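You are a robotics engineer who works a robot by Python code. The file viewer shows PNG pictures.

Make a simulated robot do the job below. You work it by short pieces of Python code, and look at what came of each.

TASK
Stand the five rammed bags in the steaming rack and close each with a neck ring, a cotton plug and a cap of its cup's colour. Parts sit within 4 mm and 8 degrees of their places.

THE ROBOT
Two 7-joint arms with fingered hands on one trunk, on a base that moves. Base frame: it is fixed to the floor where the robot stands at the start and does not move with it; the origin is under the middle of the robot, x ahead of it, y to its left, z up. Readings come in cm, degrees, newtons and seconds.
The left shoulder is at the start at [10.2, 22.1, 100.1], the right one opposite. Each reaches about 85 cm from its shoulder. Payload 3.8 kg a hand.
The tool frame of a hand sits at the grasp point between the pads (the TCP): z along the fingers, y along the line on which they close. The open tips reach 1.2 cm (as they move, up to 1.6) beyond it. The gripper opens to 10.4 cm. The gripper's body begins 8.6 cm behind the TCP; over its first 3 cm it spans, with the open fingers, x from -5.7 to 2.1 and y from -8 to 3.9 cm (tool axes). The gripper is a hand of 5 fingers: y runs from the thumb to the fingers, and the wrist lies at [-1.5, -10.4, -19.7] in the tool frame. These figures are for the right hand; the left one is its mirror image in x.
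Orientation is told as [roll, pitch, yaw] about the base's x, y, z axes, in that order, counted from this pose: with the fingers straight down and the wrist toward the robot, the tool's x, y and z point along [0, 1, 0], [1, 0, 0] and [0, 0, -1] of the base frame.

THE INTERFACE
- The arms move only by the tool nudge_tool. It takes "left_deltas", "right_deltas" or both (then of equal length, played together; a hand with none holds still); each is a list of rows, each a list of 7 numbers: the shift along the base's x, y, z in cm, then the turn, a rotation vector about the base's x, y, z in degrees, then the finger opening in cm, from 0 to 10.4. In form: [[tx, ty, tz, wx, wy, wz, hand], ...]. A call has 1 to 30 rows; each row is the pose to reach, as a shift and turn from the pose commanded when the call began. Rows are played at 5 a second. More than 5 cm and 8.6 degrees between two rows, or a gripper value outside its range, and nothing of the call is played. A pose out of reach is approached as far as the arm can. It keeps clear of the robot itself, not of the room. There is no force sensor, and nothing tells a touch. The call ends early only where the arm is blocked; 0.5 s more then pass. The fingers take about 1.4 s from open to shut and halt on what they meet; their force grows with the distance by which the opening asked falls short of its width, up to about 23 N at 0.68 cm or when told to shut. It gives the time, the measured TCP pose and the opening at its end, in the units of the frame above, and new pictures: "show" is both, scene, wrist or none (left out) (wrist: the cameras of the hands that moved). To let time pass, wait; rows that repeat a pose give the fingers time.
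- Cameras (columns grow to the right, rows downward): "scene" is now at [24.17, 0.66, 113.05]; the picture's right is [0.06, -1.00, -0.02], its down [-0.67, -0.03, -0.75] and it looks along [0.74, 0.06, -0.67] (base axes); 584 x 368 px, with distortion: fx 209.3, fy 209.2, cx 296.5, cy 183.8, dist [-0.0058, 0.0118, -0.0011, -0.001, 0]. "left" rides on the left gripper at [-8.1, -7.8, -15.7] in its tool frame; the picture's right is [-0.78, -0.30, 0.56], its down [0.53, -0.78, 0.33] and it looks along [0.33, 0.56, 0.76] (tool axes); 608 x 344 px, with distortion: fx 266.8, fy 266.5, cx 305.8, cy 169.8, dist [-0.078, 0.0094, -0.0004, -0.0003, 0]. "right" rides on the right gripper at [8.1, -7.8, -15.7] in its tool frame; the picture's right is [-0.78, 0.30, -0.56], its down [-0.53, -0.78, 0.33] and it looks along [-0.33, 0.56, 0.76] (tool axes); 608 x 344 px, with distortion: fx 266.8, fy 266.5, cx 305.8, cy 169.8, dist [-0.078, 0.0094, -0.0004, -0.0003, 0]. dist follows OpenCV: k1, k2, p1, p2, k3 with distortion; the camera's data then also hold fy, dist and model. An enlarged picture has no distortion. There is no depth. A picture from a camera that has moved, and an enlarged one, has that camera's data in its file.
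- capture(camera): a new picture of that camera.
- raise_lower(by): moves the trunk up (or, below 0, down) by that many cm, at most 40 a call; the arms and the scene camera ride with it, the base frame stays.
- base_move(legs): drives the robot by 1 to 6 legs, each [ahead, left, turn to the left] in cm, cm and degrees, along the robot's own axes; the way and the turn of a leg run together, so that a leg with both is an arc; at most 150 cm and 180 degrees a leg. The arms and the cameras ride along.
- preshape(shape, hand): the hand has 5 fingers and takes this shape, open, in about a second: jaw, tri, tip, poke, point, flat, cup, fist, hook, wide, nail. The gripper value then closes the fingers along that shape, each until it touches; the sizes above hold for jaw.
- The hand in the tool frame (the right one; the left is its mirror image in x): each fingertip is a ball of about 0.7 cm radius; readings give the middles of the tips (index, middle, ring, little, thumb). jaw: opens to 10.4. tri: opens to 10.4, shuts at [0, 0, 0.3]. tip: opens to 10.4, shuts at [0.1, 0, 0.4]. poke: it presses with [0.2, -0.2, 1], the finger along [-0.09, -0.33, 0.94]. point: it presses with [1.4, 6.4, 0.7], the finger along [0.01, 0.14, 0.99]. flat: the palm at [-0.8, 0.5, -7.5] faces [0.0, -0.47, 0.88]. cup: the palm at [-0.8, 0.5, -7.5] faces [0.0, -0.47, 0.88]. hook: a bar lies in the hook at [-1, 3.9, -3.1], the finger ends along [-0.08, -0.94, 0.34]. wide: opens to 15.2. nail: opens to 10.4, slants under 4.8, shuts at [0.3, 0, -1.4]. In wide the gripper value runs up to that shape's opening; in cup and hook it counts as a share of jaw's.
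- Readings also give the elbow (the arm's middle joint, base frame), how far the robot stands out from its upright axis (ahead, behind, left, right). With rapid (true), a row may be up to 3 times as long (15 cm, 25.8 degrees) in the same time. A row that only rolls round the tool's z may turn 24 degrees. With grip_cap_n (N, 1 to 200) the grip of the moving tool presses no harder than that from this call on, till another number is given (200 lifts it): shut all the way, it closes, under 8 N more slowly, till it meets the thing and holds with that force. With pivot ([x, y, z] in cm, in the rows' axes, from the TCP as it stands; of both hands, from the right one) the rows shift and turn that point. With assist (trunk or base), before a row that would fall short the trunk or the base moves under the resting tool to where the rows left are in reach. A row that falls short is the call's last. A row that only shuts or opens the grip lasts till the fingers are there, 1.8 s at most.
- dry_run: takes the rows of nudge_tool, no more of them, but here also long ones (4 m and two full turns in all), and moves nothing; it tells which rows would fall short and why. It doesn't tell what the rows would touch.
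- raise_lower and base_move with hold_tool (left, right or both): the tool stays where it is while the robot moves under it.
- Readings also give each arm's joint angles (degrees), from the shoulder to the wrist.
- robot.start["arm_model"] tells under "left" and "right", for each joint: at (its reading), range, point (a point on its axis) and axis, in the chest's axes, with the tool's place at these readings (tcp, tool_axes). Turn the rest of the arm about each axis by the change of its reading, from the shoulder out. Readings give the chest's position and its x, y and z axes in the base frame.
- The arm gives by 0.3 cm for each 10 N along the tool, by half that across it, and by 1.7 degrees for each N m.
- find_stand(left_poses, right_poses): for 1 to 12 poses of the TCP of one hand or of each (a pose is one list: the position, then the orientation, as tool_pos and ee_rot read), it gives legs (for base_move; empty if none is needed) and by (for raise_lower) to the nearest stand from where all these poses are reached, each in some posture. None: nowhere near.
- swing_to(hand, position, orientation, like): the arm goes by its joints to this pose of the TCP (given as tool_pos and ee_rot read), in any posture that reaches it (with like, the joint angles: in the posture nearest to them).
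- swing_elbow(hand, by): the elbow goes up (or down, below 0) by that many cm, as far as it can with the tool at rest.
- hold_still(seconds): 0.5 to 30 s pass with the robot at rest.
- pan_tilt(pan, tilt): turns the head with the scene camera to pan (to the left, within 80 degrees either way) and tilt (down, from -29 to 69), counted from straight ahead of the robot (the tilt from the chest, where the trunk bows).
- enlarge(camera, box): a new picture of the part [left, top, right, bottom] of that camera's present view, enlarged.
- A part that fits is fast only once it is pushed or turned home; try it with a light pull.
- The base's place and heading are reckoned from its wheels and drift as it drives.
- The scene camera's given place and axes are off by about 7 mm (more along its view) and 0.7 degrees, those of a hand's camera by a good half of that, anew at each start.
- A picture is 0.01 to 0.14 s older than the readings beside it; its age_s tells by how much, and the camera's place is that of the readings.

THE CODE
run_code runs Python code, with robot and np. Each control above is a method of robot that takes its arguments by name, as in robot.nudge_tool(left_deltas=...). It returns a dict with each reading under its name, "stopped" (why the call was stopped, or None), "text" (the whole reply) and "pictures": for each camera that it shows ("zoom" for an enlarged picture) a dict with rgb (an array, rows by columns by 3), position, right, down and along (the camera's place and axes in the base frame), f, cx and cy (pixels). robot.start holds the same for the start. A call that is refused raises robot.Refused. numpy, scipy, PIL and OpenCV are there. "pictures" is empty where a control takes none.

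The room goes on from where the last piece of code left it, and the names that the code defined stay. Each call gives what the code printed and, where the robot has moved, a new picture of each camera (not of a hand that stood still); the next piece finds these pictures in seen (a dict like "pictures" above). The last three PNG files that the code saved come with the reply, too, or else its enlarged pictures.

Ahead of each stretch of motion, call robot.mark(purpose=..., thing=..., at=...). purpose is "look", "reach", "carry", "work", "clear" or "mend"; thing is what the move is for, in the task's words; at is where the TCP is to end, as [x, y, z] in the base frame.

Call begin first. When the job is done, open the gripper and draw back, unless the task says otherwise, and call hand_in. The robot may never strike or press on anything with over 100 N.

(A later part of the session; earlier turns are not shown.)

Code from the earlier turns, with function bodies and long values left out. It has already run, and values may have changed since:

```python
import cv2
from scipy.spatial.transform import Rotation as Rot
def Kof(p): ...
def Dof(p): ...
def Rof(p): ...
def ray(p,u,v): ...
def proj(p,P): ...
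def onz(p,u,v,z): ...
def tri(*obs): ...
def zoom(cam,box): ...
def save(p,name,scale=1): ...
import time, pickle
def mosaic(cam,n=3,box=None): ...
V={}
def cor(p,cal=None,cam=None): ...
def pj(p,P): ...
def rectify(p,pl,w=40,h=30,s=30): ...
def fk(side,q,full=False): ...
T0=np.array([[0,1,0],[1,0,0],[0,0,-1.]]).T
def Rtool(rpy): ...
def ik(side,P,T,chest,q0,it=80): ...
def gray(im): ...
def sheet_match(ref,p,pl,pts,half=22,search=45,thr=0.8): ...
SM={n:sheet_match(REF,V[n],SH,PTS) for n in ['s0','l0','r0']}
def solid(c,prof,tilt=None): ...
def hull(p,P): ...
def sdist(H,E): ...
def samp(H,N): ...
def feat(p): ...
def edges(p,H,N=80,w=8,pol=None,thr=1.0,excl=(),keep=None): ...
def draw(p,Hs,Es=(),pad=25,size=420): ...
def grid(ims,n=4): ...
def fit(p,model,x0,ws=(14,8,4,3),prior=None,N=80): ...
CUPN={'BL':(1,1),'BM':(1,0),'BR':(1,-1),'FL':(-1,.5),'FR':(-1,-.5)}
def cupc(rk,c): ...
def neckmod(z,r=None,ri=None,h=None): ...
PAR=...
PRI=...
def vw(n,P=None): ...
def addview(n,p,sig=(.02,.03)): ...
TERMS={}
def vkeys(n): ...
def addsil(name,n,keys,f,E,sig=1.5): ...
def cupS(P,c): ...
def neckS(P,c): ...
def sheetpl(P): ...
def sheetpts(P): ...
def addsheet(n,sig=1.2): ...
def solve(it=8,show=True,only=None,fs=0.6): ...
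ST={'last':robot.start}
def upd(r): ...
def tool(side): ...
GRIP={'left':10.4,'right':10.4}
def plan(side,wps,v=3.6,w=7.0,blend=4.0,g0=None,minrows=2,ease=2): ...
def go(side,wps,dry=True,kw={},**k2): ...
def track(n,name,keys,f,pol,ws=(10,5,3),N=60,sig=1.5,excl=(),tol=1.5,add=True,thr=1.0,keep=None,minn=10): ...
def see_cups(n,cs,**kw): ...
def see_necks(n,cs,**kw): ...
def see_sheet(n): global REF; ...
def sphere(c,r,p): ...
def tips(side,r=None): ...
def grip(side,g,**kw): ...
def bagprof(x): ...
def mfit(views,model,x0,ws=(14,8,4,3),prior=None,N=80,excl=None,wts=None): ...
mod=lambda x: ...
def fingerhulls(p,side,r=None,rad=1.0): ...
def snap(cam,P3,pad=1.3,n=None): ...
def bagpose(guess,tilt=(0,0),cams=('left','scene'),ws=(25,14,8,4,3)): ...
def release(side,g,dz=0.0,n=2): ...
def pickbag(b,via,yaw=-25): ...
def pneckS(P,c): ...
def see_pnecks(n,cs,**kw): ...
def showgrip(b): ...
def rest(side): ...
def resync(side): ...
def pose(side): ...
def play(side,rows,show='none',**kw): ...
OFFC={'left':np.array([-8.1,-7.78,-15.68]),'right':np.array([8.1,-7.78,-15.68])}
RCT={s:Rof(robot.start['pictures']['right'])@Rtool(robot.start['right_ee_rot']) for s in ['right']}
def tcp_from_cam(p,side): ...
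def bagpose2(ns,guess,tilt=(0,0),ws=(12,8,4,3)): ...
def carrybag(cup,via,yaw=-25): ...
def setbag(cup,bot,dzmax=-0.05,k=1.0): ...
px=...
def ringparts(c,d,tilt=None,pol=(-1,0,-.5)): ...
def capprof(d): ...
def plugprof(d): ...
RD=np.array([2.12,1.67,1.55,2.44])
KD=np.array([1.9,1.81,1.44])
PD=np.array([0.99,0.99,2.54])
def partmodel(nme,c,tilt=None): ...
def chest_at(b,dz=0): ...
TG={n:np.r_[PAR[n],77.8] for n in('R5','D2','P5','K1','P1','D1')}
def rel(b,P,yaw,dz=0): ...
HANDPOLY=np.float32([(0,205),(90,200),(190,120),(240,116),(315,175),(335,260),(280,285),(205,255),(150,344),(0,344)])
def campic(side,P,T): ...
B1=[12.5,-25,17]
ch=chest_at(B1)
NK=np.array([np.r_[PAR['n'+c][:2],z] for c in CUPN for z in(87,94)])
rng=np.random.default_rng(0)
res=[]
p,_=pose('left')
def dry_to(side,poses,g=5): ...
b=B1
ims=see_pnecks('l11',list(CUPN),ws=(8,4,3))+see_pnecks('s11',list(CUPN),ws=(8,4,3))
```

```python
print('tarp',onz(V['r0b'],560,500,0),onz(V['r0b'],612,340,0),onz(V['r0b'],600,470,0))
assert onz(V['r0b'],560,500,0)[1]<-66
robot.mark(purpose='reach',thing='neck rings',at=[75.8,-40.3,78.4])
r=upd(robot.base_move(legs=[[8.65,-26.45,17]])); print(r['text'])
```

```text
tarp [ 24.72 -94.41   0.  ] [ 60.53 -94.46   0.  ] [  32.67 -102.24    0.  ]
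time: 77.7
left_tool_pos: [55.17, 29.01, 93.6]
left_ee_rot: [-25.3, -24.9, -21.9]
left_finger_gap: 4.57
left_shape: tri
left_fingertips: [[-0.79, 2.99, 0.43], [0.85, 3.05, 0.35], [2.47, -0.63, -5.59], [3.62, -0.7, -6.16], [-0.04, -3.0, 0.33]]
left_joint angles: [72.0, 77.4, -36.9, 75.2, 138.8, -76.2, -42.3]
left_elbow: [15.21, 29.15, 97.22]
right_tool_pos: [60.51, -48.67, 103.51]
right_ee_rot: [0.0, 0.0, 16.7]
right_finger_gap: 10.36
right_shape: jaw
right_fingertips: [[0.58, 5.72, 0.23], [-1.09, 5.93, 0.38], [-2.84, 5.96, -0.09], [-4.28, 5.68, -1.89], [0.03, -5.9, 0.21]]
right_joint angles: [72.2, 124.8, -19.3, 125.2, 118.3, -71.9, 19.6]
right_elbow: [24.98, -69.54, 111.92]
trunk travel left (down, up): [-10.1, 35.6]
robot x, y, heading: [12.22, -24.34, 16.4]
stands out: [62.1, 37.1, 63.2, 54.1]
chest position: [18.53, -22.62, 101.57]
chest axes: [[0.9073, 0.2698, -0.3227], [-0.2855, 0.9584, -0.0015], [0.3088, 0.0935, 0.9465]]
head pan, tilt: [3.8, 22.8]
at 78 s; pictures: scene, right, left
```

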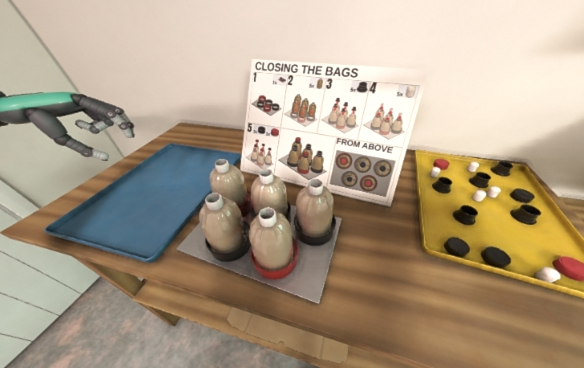

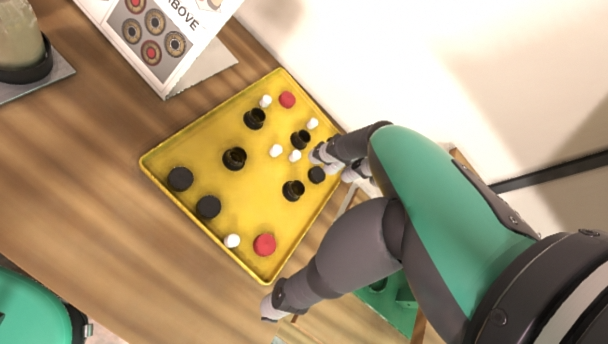

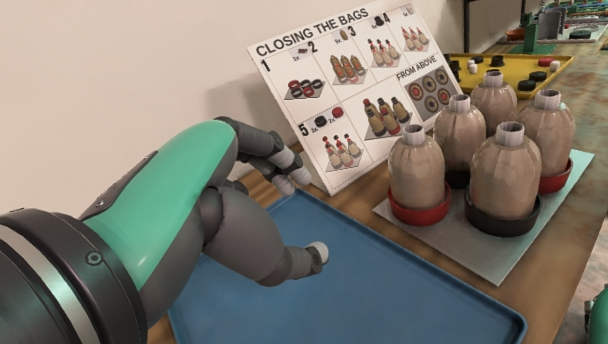

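```python
PAR['b1']=np.zeros(3); PRI['b1']=(np.zeros(3),np.array([1.5,1.5,1.5])); BC=np.array([12.22,-24.34,0])
def addv(n,p,sig=(.08,.1)):
    p['base']='b1'; p['basec']=BC; addview(n,p,sig)
addv('s12',mosaic('scene',4,[190,50,584,300])); addv('r2',mosaic('right',4,[80,0,360,290])); addv('l12',mosaic('left',5,[240,0,608,220]))
for n in('s12','r2','l12'): see_sheet(n)
solve(5,only=['b1'],show=True)
for n in('s12','r2','l12'): see_sheet(n)
solve(5,only=['b1','v_s12','v_r2','v_l12'],show=True)
PAR['zt']=np.array([76.22]); PAR['RD']=RD.copy(); PAR['KD']=KD.copy(); PAR['PD']=PD.copy()
for q in('RD','KD','PD'): PRI[q]=(PAR[q].copy(),np.ones(len(PAR[q]))*0.05)
def partS(P,nme,i=0):
    c=[*P[nme],P['zt'][0]]
    if nme[0]=='R': return ringparts(c,P['RD'])[i][0]
    return solid(c,plugprof(P['PD'])) if nme[0]=='P' else solid(c,capprof(P['KD']))
def see_parts(n,names,ws=(10,5,3),quiet=True):
    out=[]
    for nme in names:
        dk={'R':'RD','P':'PD','K':'KD','D':'KD'}[nme[0]]; pol={'R':(-1,0,-.5),'K':(-1,0,-.5),'P':(.2,0,-1),'D':(-.5,.7,-.7)}[nme[0]]
        p=vw(n); uv=pj(p,[*PAR[nme],77.2])[0]
        if not(15<uv[0]<p['rgb'].shape[1]-15 and 15<uv[1]<p['rgb'].shape[0]-15): continue
        x,im,e=mfit([p],lambda x:partmodel(nme,[x[0],x[1],PAR['zt'][0]]),PAR[nme],prior=[2,2],ws=ws,N=40)
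        parts=partmodel(nme,[x[0],x[1],PAR['zt'][0]]); Hs=[hull(p,a[0]) for a in parts]; tot=0
        for i,(a,H) in enumerate(zip(parts,Hs)):
            E=edges(p,H,36,3,excl=[Hs[j] for j in a[2]],**a[1]); E=E[np.abs(sdist(H,E))<1.5] if len(E) else E; tot+=len(E)
            if e<1.0: addsil(f'{nme}{i}_{n}',n,[nme,'zt',dk],lambda P,nme=nme,i=i:partS(P,nme,i),E)
        print(n,nme,'shift',x-PAR[nme],'err',round(e,2),tot); out.append(cv2.resize(im[0],(200,200)))
    return out
ims=see_parts('s10',list(px))+see_parts('r1',[a for a in px if a not in('P1','D1')])+see_parts('l4',['R1','R2','K1','K2','P4','D2'])
ims=see_parts('s12',list(px))+see_parts('r2',[a for a in px if a not in('R5',)])
ims2=see_pnecks('s12',list(CUPN))+see_pnecks('l12',list(CUPN))
t0=time.time(); solve(6); print(time.time()-t0)
save(grid(ims,10),'a.png'); save(grid(ims2,5),'b.png')
```

```text
s12 sheet 147
r2 sheet 20
l12 sheet 141
b1 [ 0.14 -0.23  0.58] +- [0.01 0.03 0.03]
worst [('sheet_r2', 0.69), ('sheet_s12', 0.67), ('sheet_l12', 0.48)]
s12 sheet 147
r2 sheet 20
l12 sheet 143
b1 [ 0.16 -0.25  0.59] +- [0.07 0.08 0.07]
worst [('sheet_r2', 0.09), ('sheet_l12', 0.07), ('sheet_s12', 0.04)]
s10 R1 shift [-0.09 -0.02] err 0.04 42
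s10 R2 shift [-0.12 -0.02] err 0.08 44
s10 R3 shift [-0.14 -0.02] err 0.09 41
s10 R4 shift [-0.17 -0.01] err 0.07 43
s10 R5 shift [-0.26  0.01] err 0.15 37
s10 P1 shift [-0.11 -0.02] err 0.3 28
s10 P2 shift [-0.15  0.01] err 0.18 36
s10 P3 shift [-0.16  0.01] err 0.18 31
s10 P4 shift [-0.12 -0.02] err 0.2 36
s10 P5 shift [-0.2   0.01] err 0.22 36
s10 K1 shift [-0.08 -0.02] err 0.18 28
s10 K2 shift [-0.09 -0.02] err 0.21 27
s10 K3 shift [-0.2   0.01] err 0.16 34
s10 D1 shift [-0.12 -0.01] err 0.18 30
s10 D2 shift [-0.22 -0.01] err 0.17 30
r1 R1 shift [-0.09  0.01] err 0.06 41
r1 R2 shift [-0.06 -0.  ] err 0.07 38
r1 R3 shift [-0.09 -0.  ] err 0.07 40
r1 R4 shift [-0.06 -0.01] err 0.08 41
r1 R5 shift [-0.06 -0.03] err 0.09 40
r1 P2 shift [-0.08 -0.02] err 0.14 36
r1 P3 shift [-0.07 -0.02] err 0.14 36
r1 P4 shift [-0.05 -0.01] err 0.22 36
r1 P5 shift [-0.03 -0.03] err 0.16 36
r1 K1 shift [-0.09  0.02] err 0.2 33
r1 K2 shift [-0.1   0.02] err 0.21 33
r1 K3 shift [-0.07 -0.02] err 0.13 36
r1 D2 shift [-0.04 -0.01] err 0.23 36
l4 R1 shift [-0.12 -0.  ] err 0.07 40
l4 R2 shift [-0.15  0.  ] err 0.07 40
l4 K1 shift [-0.11 -0.01] err 0.27 36
l4 K2 shift [-0.12 -0.02] err 0.29 34
l4 P4 shift [-0.17  0.02] err 0.15 36
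l4 D2 shift [-0.23  0.02] err 0.13 36
s12 R1 shift [-0.11  0.  ] err 0.04 39
s12 R2 shift [-0.13 -0.01] err 0.11 42
s12 R3 shift [-0.14 -0.01] err 0.07 41
s12 R4 shift [-0.17 -0.  ] err 0.15 41
s12 R5 shift [-0.26  0.02] err 0.24 38
s12 P1 shift [-0.13  0.01] err 0.3 31
s12 P2 shift [-0.13  0.  ] err 0.17 36
s12 P3 shift [-0.14 -0.  ] err 0.13 34
s12 P4 shift [-0.14 -0.  ] err 0.15 36
s12 P5 shift [-0.2   0.01] err 0.14 36
s12 K1 shift [-0.07 -0.01] err 0.19 34
s12 K2 shift [-0.09 -0.01] err 0.19 33
s12 K3 shift [-0.18  0.  ] err 0.1 36
s12 D1 shift [-0.13  0.  ] err 0.18 30
s12 D2 shift [-0.19 -0.  ] err 0.17 32
r2 R1 shift [-0.13  0.02] err 0.06 39
r2 R2 shift [-0.11  0.01] err 0.06 39
r2 R3 shift [-0.16  0.01] err 0.04 40
r2 R4 shift [-0.13  0.01] err 0.07 40
r2 P1 shift [-0.17  0.02] err 0.29 31
r2 P2 shift [-0.14 -0.  ] err 0.14 36
r2 P3 shift [-0.13 -0.  ] err 0.16 36
r2 P4 shift [-0.09  0.01] err 0.09 36
r2 P5 shift [-0.11 -0.01] err 0.13 36
r2 K1 shift [-0.12  0.01] err 0.19 34
r2 K2 shift [-0.14  0.01] err 0.17 35
r2 K3 shift [-0.15  0.01] err 0.16 36
r2 D1 shift [-0.16  0.03] err 0.37 34
r2 D2 shift [-0.1   0.03] err 0.27 36
s12 BL [ 0.42 -0.03 -0.14] 35
s12 BM [0.17 0.02 0.02] 49
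s12 BR [-0.41 -0.69  0.41] 38
s12 FL [-0.03 -0.17 -0.06] 60
s12 FR [ 0.16  0.2  -0.1 ] 60
l12 BL [0.23 0.05 0.28] 39
l12 BM [0.22 0.21 0.4 ] 42
l12 BR [-0.47  0.28  0.73] 45
l12 FL [-0.87  0.16  0.17] 51
l12 FR [-0.59  0.19  0.28] 45
cal_scene [-0.34  0.34 -1.05 -0.42  0.23  0.09] +- [0.1  0.12 0.13 0.04 0.06 0.05]
cal_left [ 0.17  0.26 -0.36  0.19 -0.13  0.22] +- [0.12 0.09 0.11 0.05 0.05 0.06]
cal_right [ 0.   -0.38  0.3   0.47  0.3  -0.6 ] +- [0.12 0.14 0.13 0.08 0.08 0.08]
rack [56.47  0.03  0.67 79.48  9.97  8.97] +- [0.12 0.08 0.07 0.1  0.01 0.01]
cup [4.33 4.12 3.  ] +- [0.01 0.01 0.02]
sheet [2.01 3.82 2.13] +- [0.1  0.05 0.06]
neck [1.28 1.63] +- [0.   0.01]
zneck0 [89.28] +- [0.1]
bagA [50.02 25.32] +- [0.12 0.09]
bagB [60.42 32.28] +- [0.12 0.09]
bagC [47.87 38.12] +- [0.13 0.1 ]
bagD [71.18 40.45] +- [0.14 0.11]
bagE [72.93 26.61] +- [0.12 0.09]
nBR [61.12 -9.71 89.49] +- [0.12 0.09 0.1 ]
nBM [60.9  -0.   89.49] +- [0.11 0.08 0.1 ]
nBL [60.9  10.08 89.47] +- [0.12 0.08 0.1 ]
nFR [51.99 -4.8  89.48] +- [0.12 0.09 0.1 ]
nFL [51.98  5.13 89.46] +- [0.12 0.08 0.1 ]
R1 [ 75.63 -40.28] +- [0.13 0.11]
R2 [ 84.92 -36.85] +- [0.13 0.11]
R3 [ 80.11 -52.09] +- [0.13 0.13]
R4 [ 90.32 -46.09] +- [0.14 0.12]
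R5 [ 97.7  -52.71] +- [0.15 0.14]
P1 [ 64.8  -49.59] +- [0.13 0.12]
P2 [ 83.06 -44.16] +- [0.13 0.12]
P3 [ 85.7 -47.6] +- [0.13 0.12]
P4 [ 89.72 -35.4 ] +- [0.13 0.11]
P5 [ 95.77 -45.39] +- [0.14 0.12]
K1 [ 66.14 -37.22] +- [0.12 0.11]
K2 [ 66.18 -43.37] +- [0.12 0.12]
K3 [ 87.13 -53.81] +- [0.14 0.13]
D1 [ 68.3  -54.38] +- [0.13 0.13]
D2 [ 95.39 -37.79] +- [0.14 0.12]
b1 [ 0.17 -0.23  0.59] +- [0.06 0.07 0.06]
zt [76.3] +- [0.11]
RD [2.11 1.67 1.54 2.44] +- [0.01 0.03 0.01 0.01]
KD [1.89 1.82 1.44] +- [0.01 0.01 0.01]
PD [1.   0.99 2.53] +- [0.01 0.01 0.01]
worst [('pneckFR_l9', 0.42), ('pneckFL_l11', 0.4), ('pneckFL_l12', 0.39), ('R51_s12', 0.38), ('pneckFL_l10', 0.36), ('pneckBM_l7', 0.35)]
20.773363828659058
at 78 s; pictures: a.png, b.png
```

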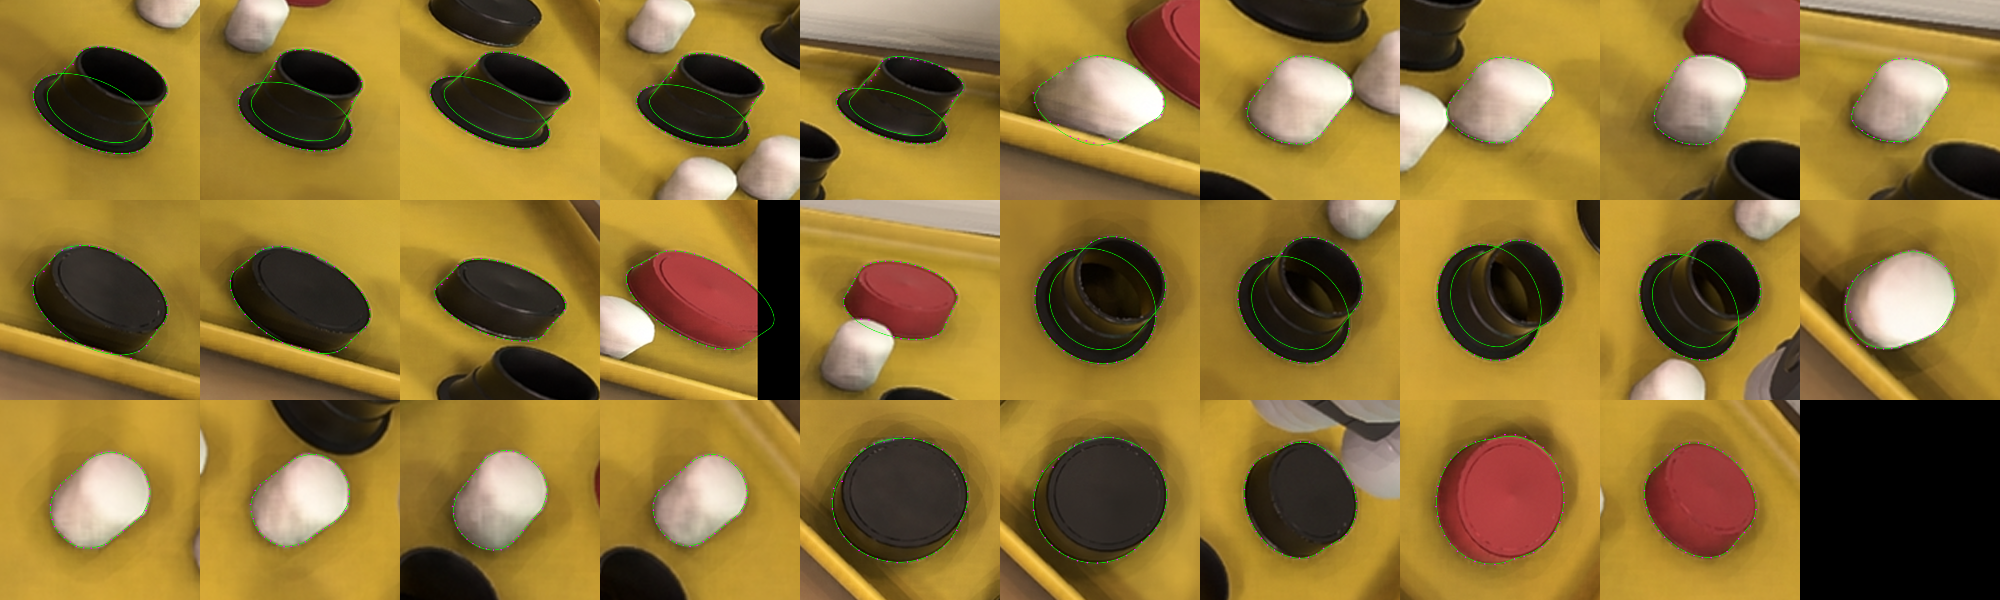

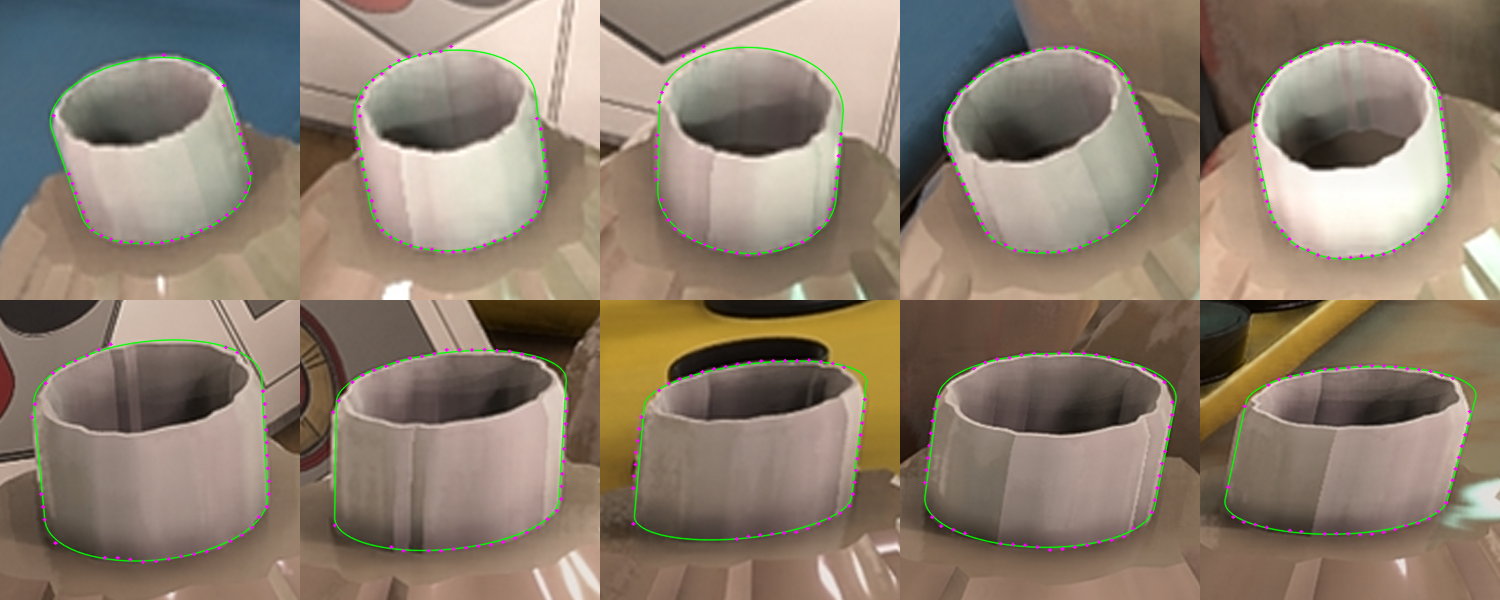

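```python
def w2r(P):
    b=PAR['b1']; P=np.array(P,float); return Rot.from_euler('z',-b[2],degrees=True).apply(P-BC-[b[0],b[1],0])+BC
def r2w(P):
    b=PAR['b1']; return Rot.from_euler('z',b[2],degrees=True).apply(np.array(P,float)-BC)+BC+[b[0],b[1],0]
def handspheres(g,shape='tri'):
    h=g/2; S=[]
    def cap(a,ra,b,rb,n=4):
        for t in np.linspace(0,1,n): S.append([*(np.array(a)*(1-t)+np.array(b)*t),ra*(1-t)+rb*t])
    cap((0,-h-.5,.4),.7,(0,-h-2.2,-1.3),.9); cap((0,-h-2.2,-1.3),.9,(0,-h/2-4,-4),1.3); cap((0,-h/2-4,-4),1.4,(0,-4.5,-8.5),2.2)
    for x in((-.9,.9) if shape=='tri' else (0.1,)): cap((x,h+.7,.4),.7,(x,h+1.4,-1.8),.85); cap((x,h+1.4,-1.8),.85,(x,h/2+2.3,-5),1); cap((x,h/2+2.3,-5),1,(x,1.8,-8.5),1.3)
    for x in((-2.5,-4) if shape=='tri' else (-1,-2.5,-4)): cap((x,-.7,-5.3),.8,(x,3,-5),1)
    cap((-1.7,-1,-10),4.2,(-1.5,-10.4,-19.7),5.5); S.append([8.1,-7.8,-15.7,3.5]); return np.array(S)
ONTRAY=set(px); RAD={'R':(2.12,2.44),'P':(1.0,2.55),'K':(1.9,1.44),'D':(1.9,1.44)}
def cyl(X,c,r,z0,z1):
    dr=np.linalg.norm(X[:,:2]-c,axis=1)-r; dz=np.maximum(X[:,2]-z1,z0-X[:,2]); return np.where((dr>0)&(dz>0),np.hypot(dr,dz),np.maximum(dr,dz))
def clearance(rows,skip=(),held=False,shape='tri',side='right'):
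    p0,R0=pose(side); out={}; pl=sheetpl(PAR); nn=np.cross(pl['ex'],pl['ey'])
    rr=np.vstack([np.r_[np.zeros(6),GRIP[side]],rows]); t=np.linspace(0,len(rr)-1,3*len(rr))
    for row in np.stack([np.interp(t,np.arange(len(rr)),rr[:,j]) for j in range(7)],1):
        S=handspheres(max(row[6],2.5 if held else 0),shape)
        if held: S=np.vstack([S,[0,0,0.3,2.3]])
        T=(Rot.from_rotvec(np.radians(row[3:6]))*R0).as_matrix()@T0; X=r2w(p0+row[:3]+S[:,:3]@T.T); r=S[:,3]
        D={}
        a=(X-pl['o'])@pl['ex']; b=(X-pl['o'])@pl['ey']; c=(X-pl['o'])@nn
        D['sheet']=np.sqrt((a-np.clip(a,-.5,42.5))**2+(b-np.clip(b,-2,30.5))**2+c**2)-r
        D['wall']=(95.6+(36.5-X[:,1])*0.104)-X[:,0]-r
        for q in CUPN:
            if q not in skip: D[q]=np.minimum(cyl(X,PAR['n'+q][:2],3.6,76,87),cyl(X,PAR['n'+q][:2],2.2,76,90.8))-r
        for q in ONTRAY:
            if q not in skip:
                d=cyl(X,PAR[q],RAD[q[0]][0],76,76.3+RAD[q[0]][1]) if q[0]!='R' else np.minimum(cyl(X,PAR[q],1.7,76,78.75),cyl(X,PAR[q],2.12,76,76.5))
                D[q]=d-r
        for q,d in D.items(): out[q]=min(out.get(q,99),float(d.min()))
    s=sorted(out.items(),key=lambda a:a[1]); return [(a,round(b,1)) for a,b in s[:4]]
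def goR(wps,skip=(),held=False,shape='tri',minclear=0.3,kw={},**k2):
    """waypoints in my measured frame"""
    rows=plan('right',[(w2r(p),r,g) for p,r,g in wps],**k2); assert len(rows)<=30,len(rows)
    cl=clearance(rows,skip,held,shape); print('clear',cl); assert cl[0][1]>=minclear,'too close'
    d=robot.dry_run(right_deltas=np.round(rows,3).tolist())
    if 'every row is in reach' not in d['text']: print(d['text']); raise RuntimeError('dry run')
    return play('right',rows,**kw)
def herew(): return r2w(pose('right')[0])
def ydir(yaw): return np.array([np.cos(np.radians(yaw)),np.sin(np.radians(yaw)),0])
resync('right'); resync('left')
tg=np.r_[PAR['R1'],PAR['zt'][0]+1.75+0.38]-0.15*ydir(15)
robot.mark(purpose='reach',thing='first neck ring',at=list(w2r(tg)))
r=upd(robot.preshape(shape='tri',hand='right')); print(r['right_fingertips'])
r=goR([(tg+[0,0,7],[0,0,15],4.9),(tg,[0,0,15],4.9)],skip=['R1'],v=3.8,blend=3.5,ease=3)
print(r['right_fingertips'])
```

```text
sync right [ 60.61 -48.57 103.65] [-0.09  0.05 16.65]
sync left [55.2  29.07 93.42] [-25.26 -24.94 -22.04]
[[0.86, 5.89, 0.21], [-0.87, 5.88, 0.44], [-2.6, -0.72, -5.2], [-3.63, -0.85, -5.59], [0.03, -5.9, 0.21]]
clear [('K2', 2.9), ('P2', 3.8), ('R2', 3.9), ('K1', 4.1)]
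right t 81.5 cmd [ 75.15 -40.74  78.43] pos [75.18, -40.99, 78.39] rot [0.0, -0.1, 15.1] gap 4.82 rows 12 q [ -4. 114.   9. 118.  72. -39.  54.]
[[0.89, 3.12, 0.35], [-0.91, 3.14, 0.41], [-2.48, -0.67, -5.52], [-3.66, -0.84, -6.21], [-0.01, -3.28, 0.27]]
at 82 s; pictures: scene, right
```

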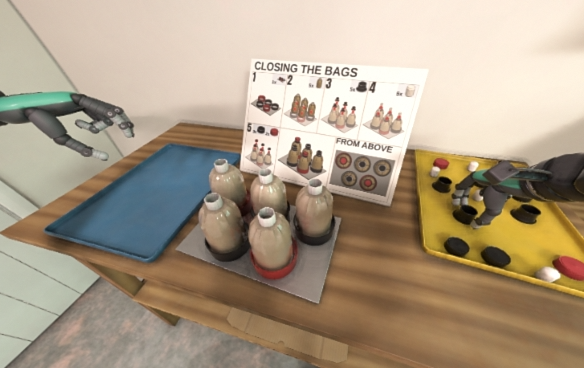

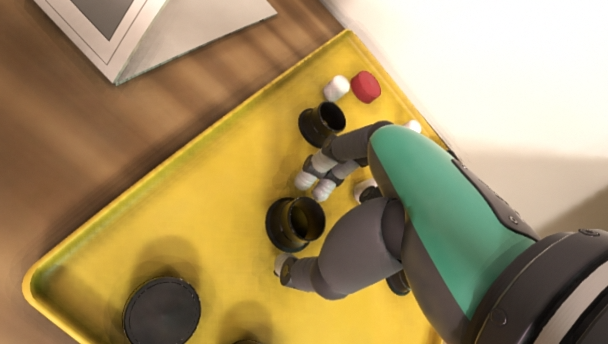

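```python
addv('r3',mosaic('right',4,[20,0,400,344]))
ims=see_parts('r3',['R1','R2','K1','P4','D2'])
solve(5,show=['cal_right','v_r3','zt','b1','RD'])
def toolpose(n):
    """tool pose in my frame, as the registered hand camera gives it"""
    q=dict(V[n]); c=PAR['cal_'+q['cam']]; p=vw(n); Rg=Rot.from_rotvec(np.radians(c[3:])).as_matrix().T@Rof(p)
    q.update(position=p['position']-Rg.T@c[:3],right=Rg[0],down=Rg[1],along=Rg[2]); P,e=tcp_from_cam(q,q['cam']); return P,Rtool(e)
P,T=toolpose('r3'); print('tool',P,'cmd',herew(),'ring in tool',T.T@(np.r_[PAR['R1'],PAR['zt'][0]]-P))
p=vw('r3'); tp=P+np.array(ST['last']['right_fingertips'])@T.T
save(draw(p,[hull(p,sphere(tp[i],0.7,p)) for i in(0,1,4)]+[hull(p,partS(PAR,'R1',i)) for i in(0,1)],size=800,pad=40),'a.png')
b=snap('scene',solid(w2r([*PAR['R1'],76.3]),[(4,0),(4,4)]),1.2); save(b,'b.png',1.5)
```

```text
r3 R1 shift [-0.02  0.12] err 0.56 41
r3 R2 shift [-0.1   0.07] err 0.46 35
r3 K1 shift [0.06 0.11] err 0.76 32
r3 P4 shift [-0.2   0.06] err 0.53 31
r3 D2 shift [-0.22  0.08] err 0.41 36
cal_right [ 0.07 -0.35  0.24  0.45  0.29 -0.57] +- [0.12 0.13 0.12 0.07 0.08 0.08]
b1 [ 0.17 -0.25  0.59] +- [0.06 0.07 0.05]
zt [76.3] +- [0.11]
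RD [2.12 1.67 1.55 2.44] +- [0.01 0.02 0.01 0.01]
v_r3 [ 0.04  0.04 -0.06 -0.06 -0.06  0.05] +- [0.06 0.06 0.06 0.07 0.07 0.07]
worst [('pneckFR_l9', 0.43), ('pneckFL_l11', 0.41), ('R51_s12', 0.39), ('pneckFL_l12', 0.38), ('pneckFL_l10', 0.37), ('pneckBM_l7', 0.35)]
tool [ 75.48 -40.44  78.3 ] cmd [ 75.48 -40.34  78.43] ring in tool [0.06 0.18 2.01]
at 82 s; pictures: a.png, b.png
```

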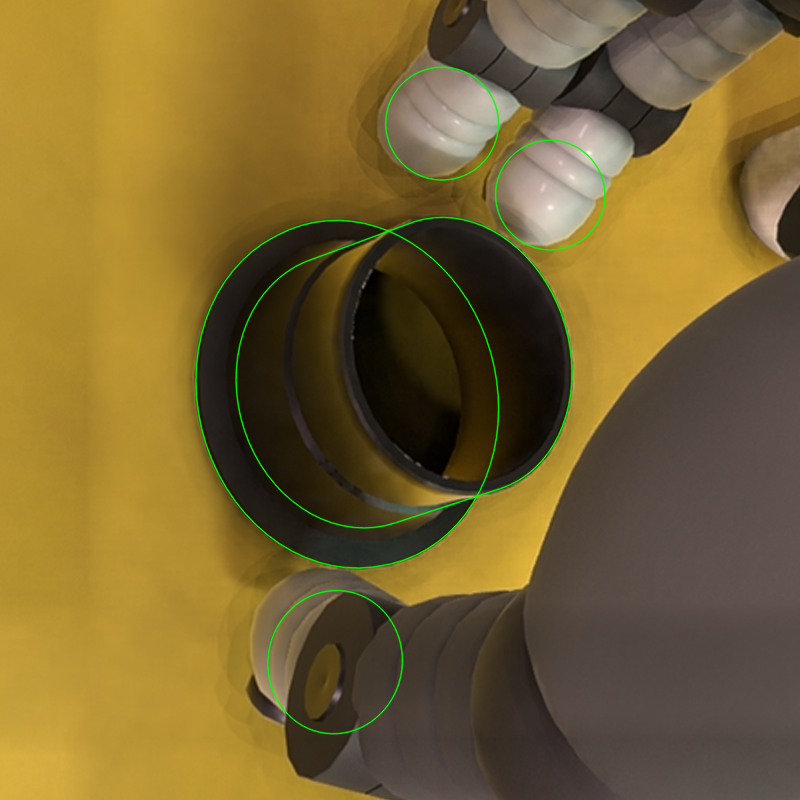

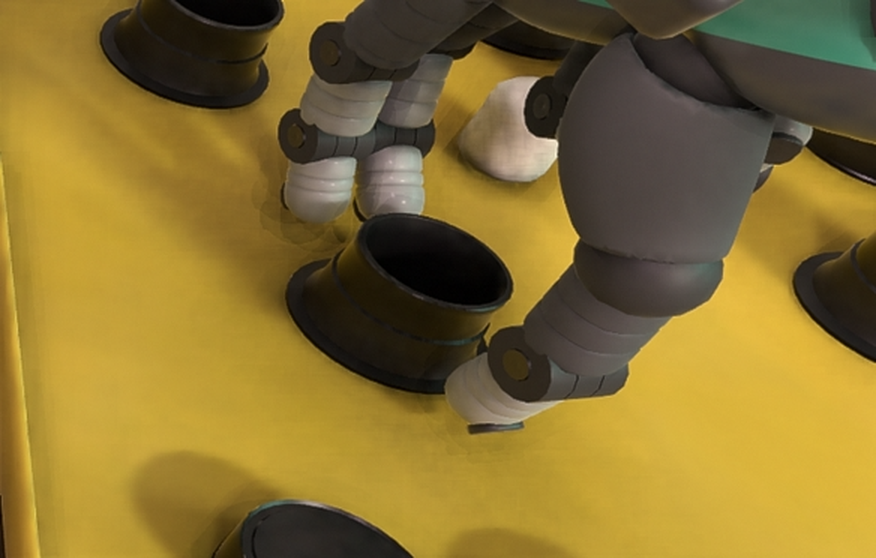

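```python
r=grip('right',0,grip_cap_n=12)
def camtool(side='right'):
    """a hand picture with its camera placed in the tool frame"""
    def f(p):
        q=dict(p); q.update(position=OFFC[side],right=RCT[side][0],down=RCT[side][1],along=RCT[side][2]); return cor(q,cam=side)
    return f
def inhand(nme,guess,tilt=(0,0),ws=(16,8,4,3),pic=None,pol=None):
    """pose of the held part in a frame at the TCP with z up (x=tool y, y=tool x)"""
    z=pic or zoom('right',[230,165,362,270]); z['cam']='right'; p=camtool()(z)
    p.update(position=T0@p['position'],right=T0@p['right'],down=T0@p['down'],along=T0@p['along'])
    rr=dict(ST['last']); rr['right_tool_pos']=[0,0,0]; rr['right_ee_rot']=[0,0,0]
    def mod(x):
        m=partmodel(nme,x[:3],x[3:]); return m if pol is None else [(a,dict(pol=pol),c) for a,b,c in m]
    x,im,e=mfit([p],mod,[*guess,*tilt],ws=ws,prior=[1,1,1,20,20],excl=[fingerhulls(p,'right',rr,0.8)],N=90)
    print('in hand: bottom',x[:3],'tilt',x[3:],'err',round(e,2)); return x,im[0]
xh,im=inhand('R1',[0.18,0.06,-2.0]); save(im,'a.png',1.6)
b=snap('scene',solid(w2r([*PAR['R1'],76.3]),[(4,0),(4,4)]),1.2); save(b,'b.png',1.5)
```

```text
right grip 2.51 pos [75.17, -41.0, 78.43] [0.0, -0.1, 15.1] tips [[0.94, 1.89, 0.42], [-0.87, 1.87, 0.44], [0.03, -2.13, 0.33]]
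in hand: bottom [ 0.03  0.04 -1.99] tilt [1.48 1.38] err 0.09
at 83 s; pictures: scene, right, a.png, b.png
```

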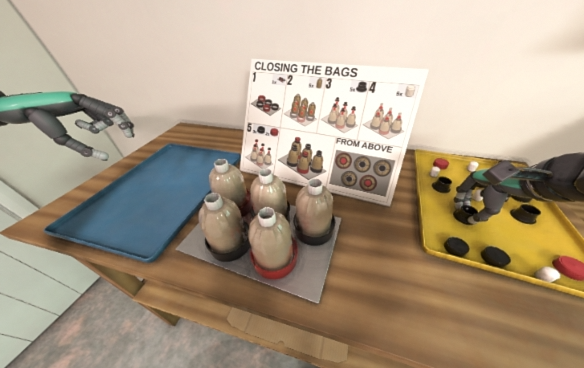

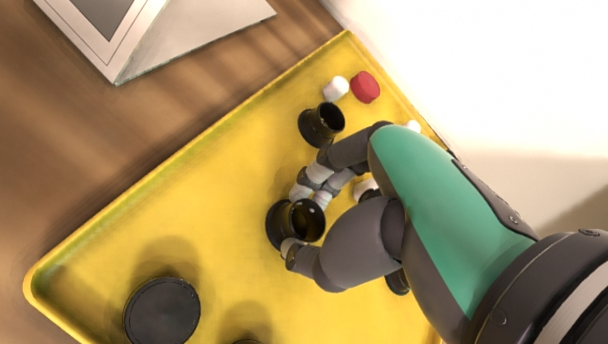

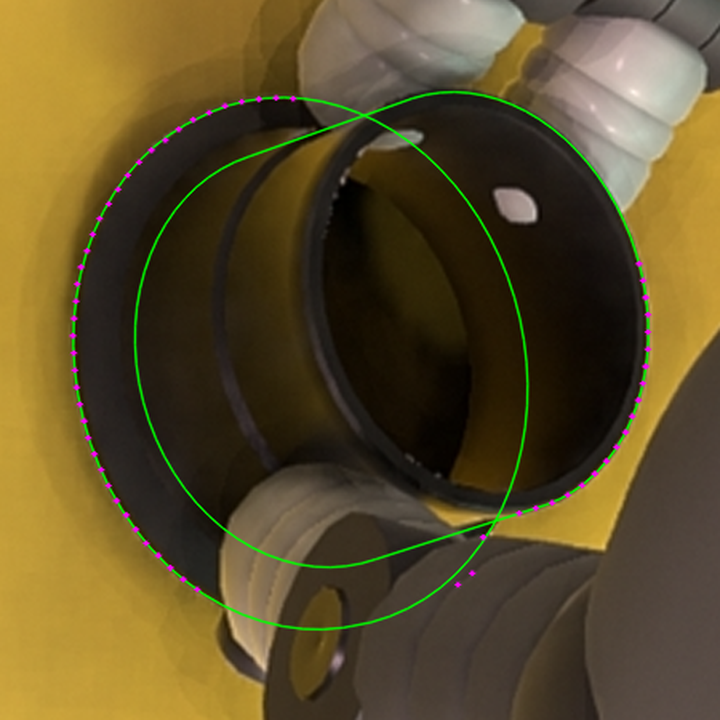

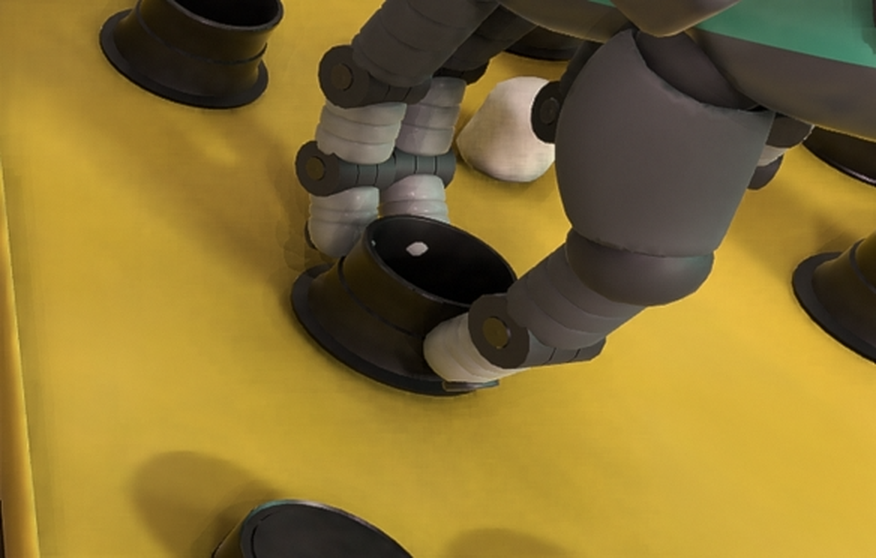

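```python
def carry(nme,cup,xh,yaw,zb,via=None,shape='tri',v=3.8):
    """zb: height of the part's bottom at the end"""
    p=herew(); Rz=Rot.from_euler('z',yaw+PAR['b1'][2],degrees=True)
    tg=np.r_[PAR['n'+cup][:2],zb]-Rz.apply(xh[:3])
    robot.mark(purpose='carry',thing={'R':'neck ring','P':'cotton plug','K':'black cap','D':'red cap'}[nme[0]],at=list(w2r(tg-[0,0,2.5])))
    ONTRAY.discard(nme)
    y0=pose('right')[1].as_euler('xyz',degrees=True)[2]
    via=via or [[66,-26,95.5]]
    pts=[p+[0,0,6.5]]+[np.array(a,float) for a in via]; u=(pts[-1]-tg)[:2]; u/=np.linalg.norm(u)
    pts+=[tg+np.r_[1.0*u,3.0],tg]
    L=np.r_[0,np.cumsum([np.linalg.norm(b-a) for a,b in zip(pts[:-2],pts[1:-1])])]; ys=list(y0+(yaw-y0)*L/L[-1])+[yaw]
    return goR([(a,[0,0,y],0) for a,y in zip(pts,ys)],skip=[cup],held=True,shape=shape,v=v,blend=[3.2]+[7]*len(via)+[3],ease=3)
r=carry('R1','BR',xh,55,90.8)
```

```text
clear [('K2', 3.9), ('P2', 4.3), ('K1', 4.8), ('BM', 5.0)]
right t 86.7 cmd [ 61.11 -10.03  92.79] pos [61.33, -9.99, 92.68] rot [0.1, -0.1, 55.1] gap 2.41 rows 15 q [-28. 143.  66. 115.  99. -50.  40.]
at 87 s; pictures: scene, right
```

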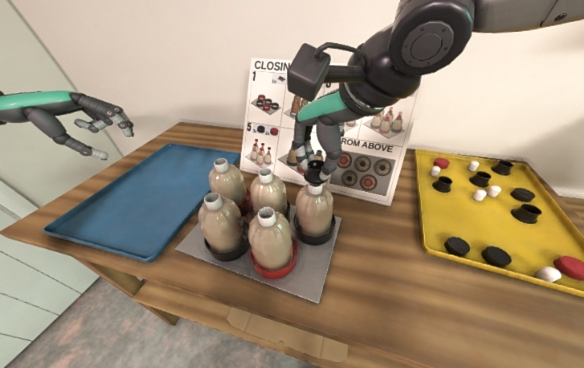

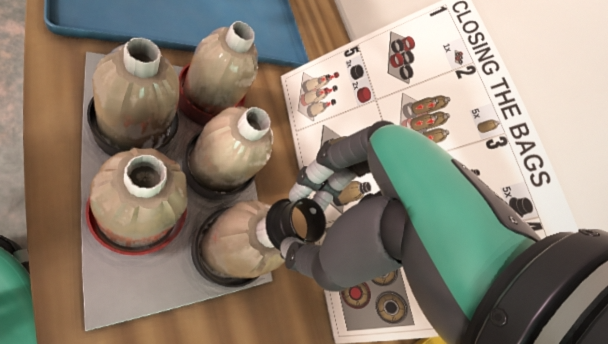

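```python
addv('r4',mosaic('right',3,[60,0,560,344])); addv('l13',mosaic('left',6,[300,20,590,160])); addv('s13',mosaic('scene',6,[200,60,420,240]))
for n in('r4','l13','s13'): see_sheet(n)
solve(3,only=['v_r4','v_l13','v_s13'],show=False)
ims=see_pnecks('r4',['BM','BL','FL','FR'])+see_pnecks('l13',['BM','BL','FL','FR'])+see_pnecks('s13',['BM','BL','FL','FR']); see_cups('r4',['FR'])
solve(4,show=['cal_right','v_r4','v_l13','v_s13','zt','b1'])
xh,im=inhand('R1',xh[:3],xh[3:])
P,T=toolpose('r4'); g=P+T@T0.T@xh[:3]; print('tool',P,'cmd',herew(),'ring by hand camera',g,'neck',PAR['nBR'])
def worldfit(nme,ns,g,tilt=(0,0),ws=(10,6,3),pol=None):
    vs=[vw(n) for n in ns]; rr=dict(ST['last']); rr['right_tool_pos']=herew()
    def mod(x):
        m=partmodel(nme,x[:3],x[3:]); return [(a,dict(pol=pol or ((-1,0,0) if nme[0] in'RK' else b['pol'])),c) for a,b,c in m]
    x,ims,e=mfit(vs,mod,[*g,*tilt],ws=ws,prior=[1,1,1,20,20],excl=[fingerhulls(p,'right',rr,0.8) for p in vs],N=70)
    print(nme,'bottom',x[:3],'tilt',x[3:],'err',round(e,2)); return x,ims
x,ims2=worldfit('R1',['r4','l13','s13'],g)
ims3=[draw(vw(n),[hull(vw(n),pneckS(PAR,'BR')),hull(vw(n),solid(x[:3],[(2.12,0)],x[3:]))],size=450,pad=50) for n in('r4','l13','s13')]
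save(grid(ims2+ims3,3),'a.png'); save(grid(ims,6),'b.png',0.8)
```

```text
r4 sheet 69
l13 sheet 122
s13 sheet 62
r4 BM [-0.22  1.36 -0.17] 59
r4 BL [ 0.14 -0.32  0.84] 33
r4 FL [-1.24  1.41 -0.2 ] 55
r4 FR [ 0.41  2.95 -0.96] 47
l13 BM [-0.11 -0.3   0.58] 40
l13 BL [ 0.22 -0.65  0.37] 45
l13 FL [-0.18 -0.91  0.33] 45
l13 FR [-1.5  -0.53  1.09] 44
s13 BM [0.22 0.25 0.05] 49
s13 BL [ 0.33  0.05 -0.12] 35
s13 FL [-0.03  0.29 -0.09] 57
s13 FR [ 0.68  0.46 -0.3 ] 52
r4 FR [ 0.83  1.26 -0.5 ] 34
cal_right [ 0.15 -0.26  0.27  0.47  0.32 -0.61] +- [0.1  0.1  0.1  0.06 0.06 0.07]
b1 [ 0.15 -0.22  0.57] +- [0.05 0.05 0.04]
zt [76.26] +- [0.1]
v_r4 [ 0.04 -0.02  0.07  0.12 -0.01 -0.13] +- [0.06 0.06 0.05 0.06 0.06 0.06]
v_l13 [ 0.02  0.05  0.   -0.09  0.03  0.03] +- [0.05 0.04 0.05 0.04 0.04 0.04]
v_s13 [-0.01 -0.   -0.    0.04 -0.   -0.01] +- [0.05 0.04 0.04 0.04 0.04 0.04]
worst [('pneckFR_r4', 0.56), ('pneckFR_l13', 0.44), ('pneckFR_l9', 0.42), ('pneckFR_l11', 0.41), ('pneckFL_r4', 0.41), ('R51_s12', 0.4)]
in hand: bottom [ 0.06 -0.07 -2.03] tilt [2.31 0.84] err 0.13
tool [61.26 -9.79 92.75] cmd [61.12 -9.75 92.79] ring by hand camera [61.34 -9.78 90.72] neck [61.07 -9.79 89.49]
R1 bottom [61.36 -9.79 90.66] tilt [-0.15  2.69] err 0.31
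at 87 s; pictures: a.png, b.png
```

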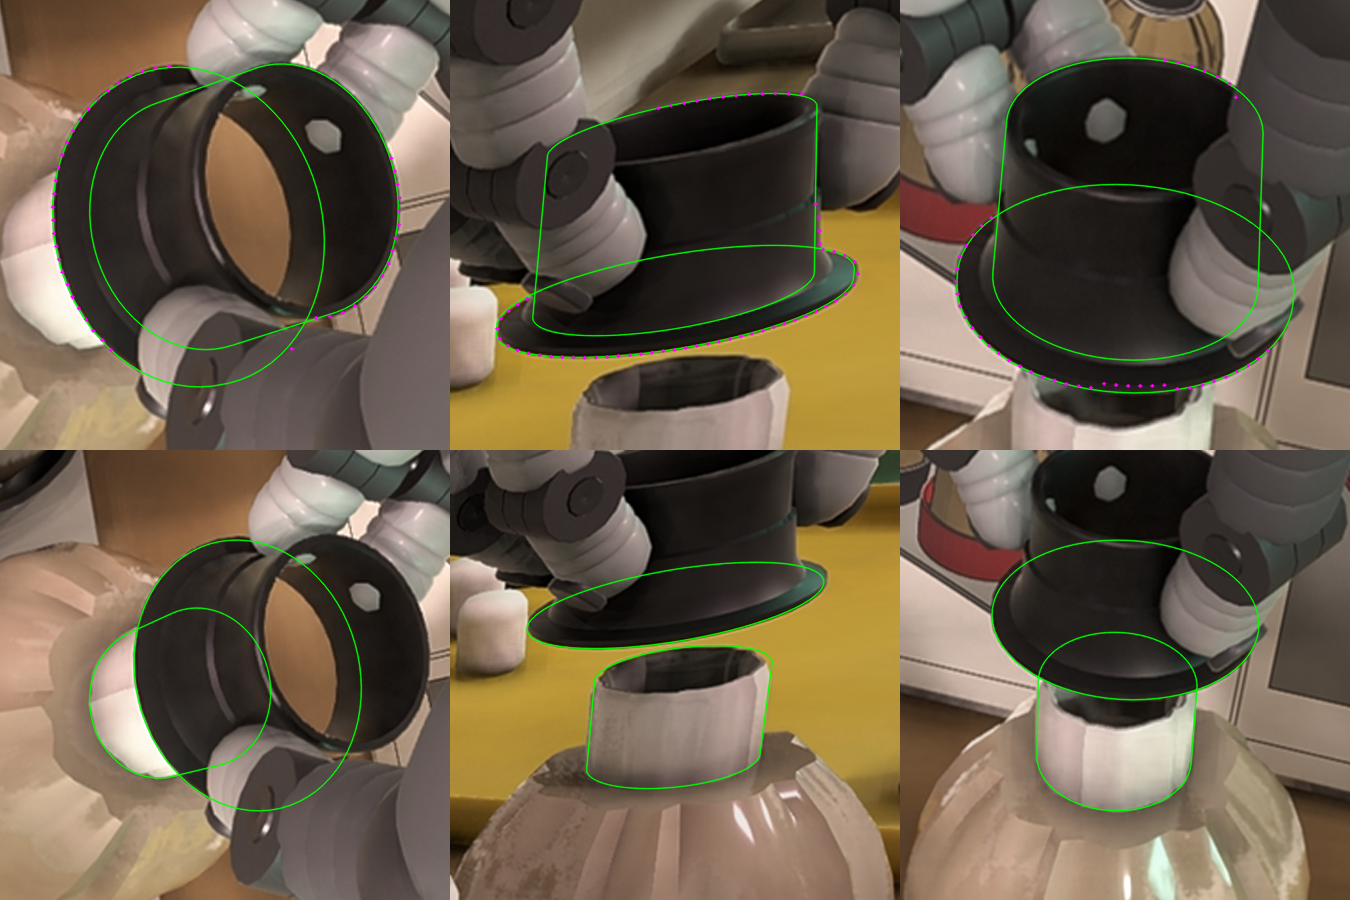

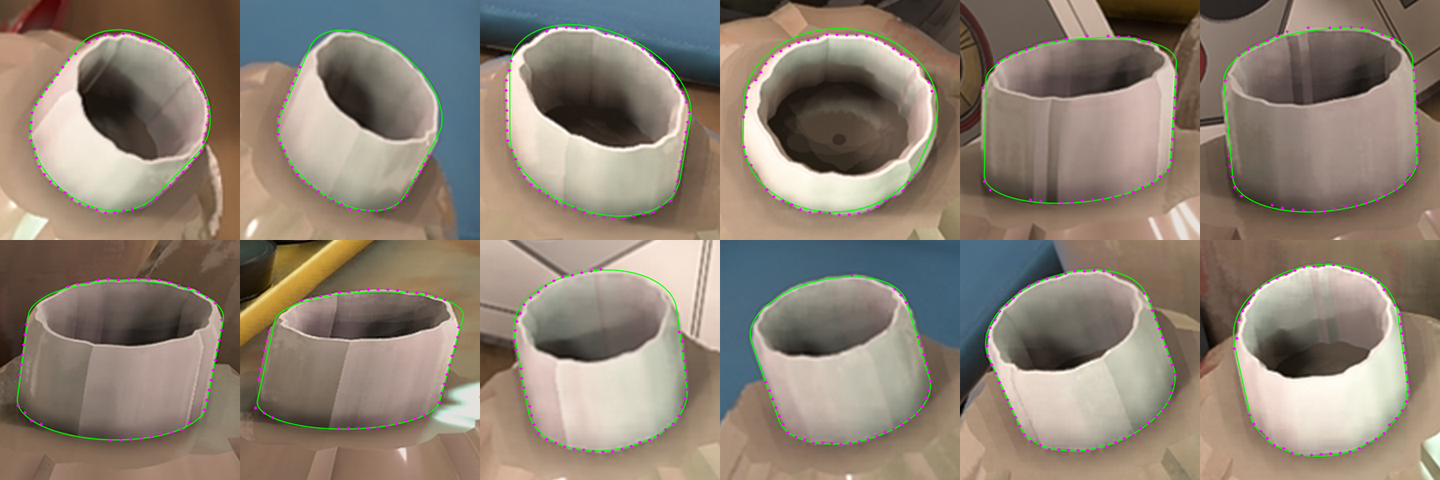

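```python
def insert(x,target,zend,first=0.6,v=0.9,level=1.0,g=0,piv=0.0):
    """x: pose of the held part (bottom centre, tilt) in my frame. Level it, centre it, go straight down"""
    p,R=pose('right'); Rb=Rot.from_euler('z',-PAR['b1'][2],degrees=True)
    dR=Rot.from_rotvec(np.radians(Rb.apply([-level*x[3],-level*x[4],0])))
    b=w2r(x[:3]); t=w2r([target[0],target[1],zend]); pe=t+dR.apply(p-b)
    e=(dR*R).as_euler('xyz',degrees=True); print('shift',pe-p,'rpy',e); assert np.linalg.norm((pe-p)[:2])<1.0
    return go('right',[(np.r_[pe[:2],p[2]-first],e,g),(pe,e,g)],v=v,w=2.5,blend=0.3,ease=1)
r=insert(x,PAR['nBR'],87.85)
```

```text
shift [-0.39 -0.01 -2.82] rpy [-2.13 -1.64 55.03]
right t 88.2 cmd [ 60.72 -10.04  89.97] pos [60.83, -10.23, 89.91] rot [-2.1, -1.8, 55.0] gap 2.41 rows 5 q [-32. 143.  66. 120.  88. -49.  48.]
at 88 s; pictures: scene, right
```

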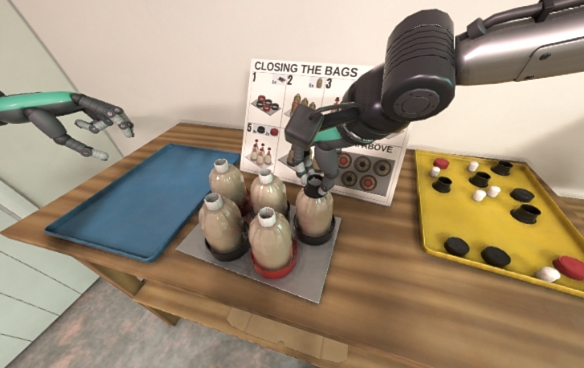

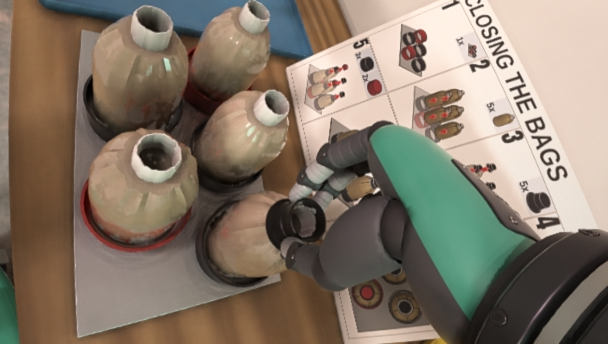

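```python
CNT=[20]
def drop(n):
    for k_ in [k_ for k_ in TERMS if k_.endswith('_'+n)]: TERMS.pop(k_)
    for D in(PAR,PRI): D.pop('v_'+n,None)
    V.pop(n,None); SM.pop(n,None)
def look3(cams='rls',box=None,quiet=True):
    """registered pictures of the rack"""
    import io,contextlib
    CNT[0]+=1; ns=[]
    for c in cams:
        n=f'{c}{CNT[0]}'
        addv(n,{'r':lambda:mosaic('right',3,[200,0,560,344]),'l':lambda:mosaic('left',6,[300,20,590,160]),'s':lambda:mosaic('scene',6,[190,60,420,240])}[c]()); ns.append(n)
        see_sheet(n)
    solve(4,only=['v_'+n for n in ns],show=False)
    return ns
def release_views(ns):
    for n in ns: drop(n)
ns=look3()
x,ims2=worldfit('R1',ns,[*PAR['nBR'][:2],87.85]); print('neck',PAR['nBR'],'tool',toolpose(ns[0])[0],'cmd',herew())
xh,im=inhand('R1',xh[:3],xh[3:],pol=(-1,0,0))
ims3=[draw(vw(n),[hull(vw(n),pneckS(PAR,'BR'))],size=450,pad=60) for n in ns]
save(grid(ims2+ims3,3),'a.png')
```

```text
r21 sheet 69
l21 sheet 121
s21 sheet 66
R1 bottom [61.02 -9.86 87.84] tilt [-0.7  0. ] err 0.49
neck [61.07 -9.79 89.49] tool [60.8  -9.86 89.95] cmd [60.73 -9.77 89.97]
in hand: bottom [ 0.05 -0.07 -2.01] tilt [1.77 0.93] err 0.13
at 88 s; pictures: a.png
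```

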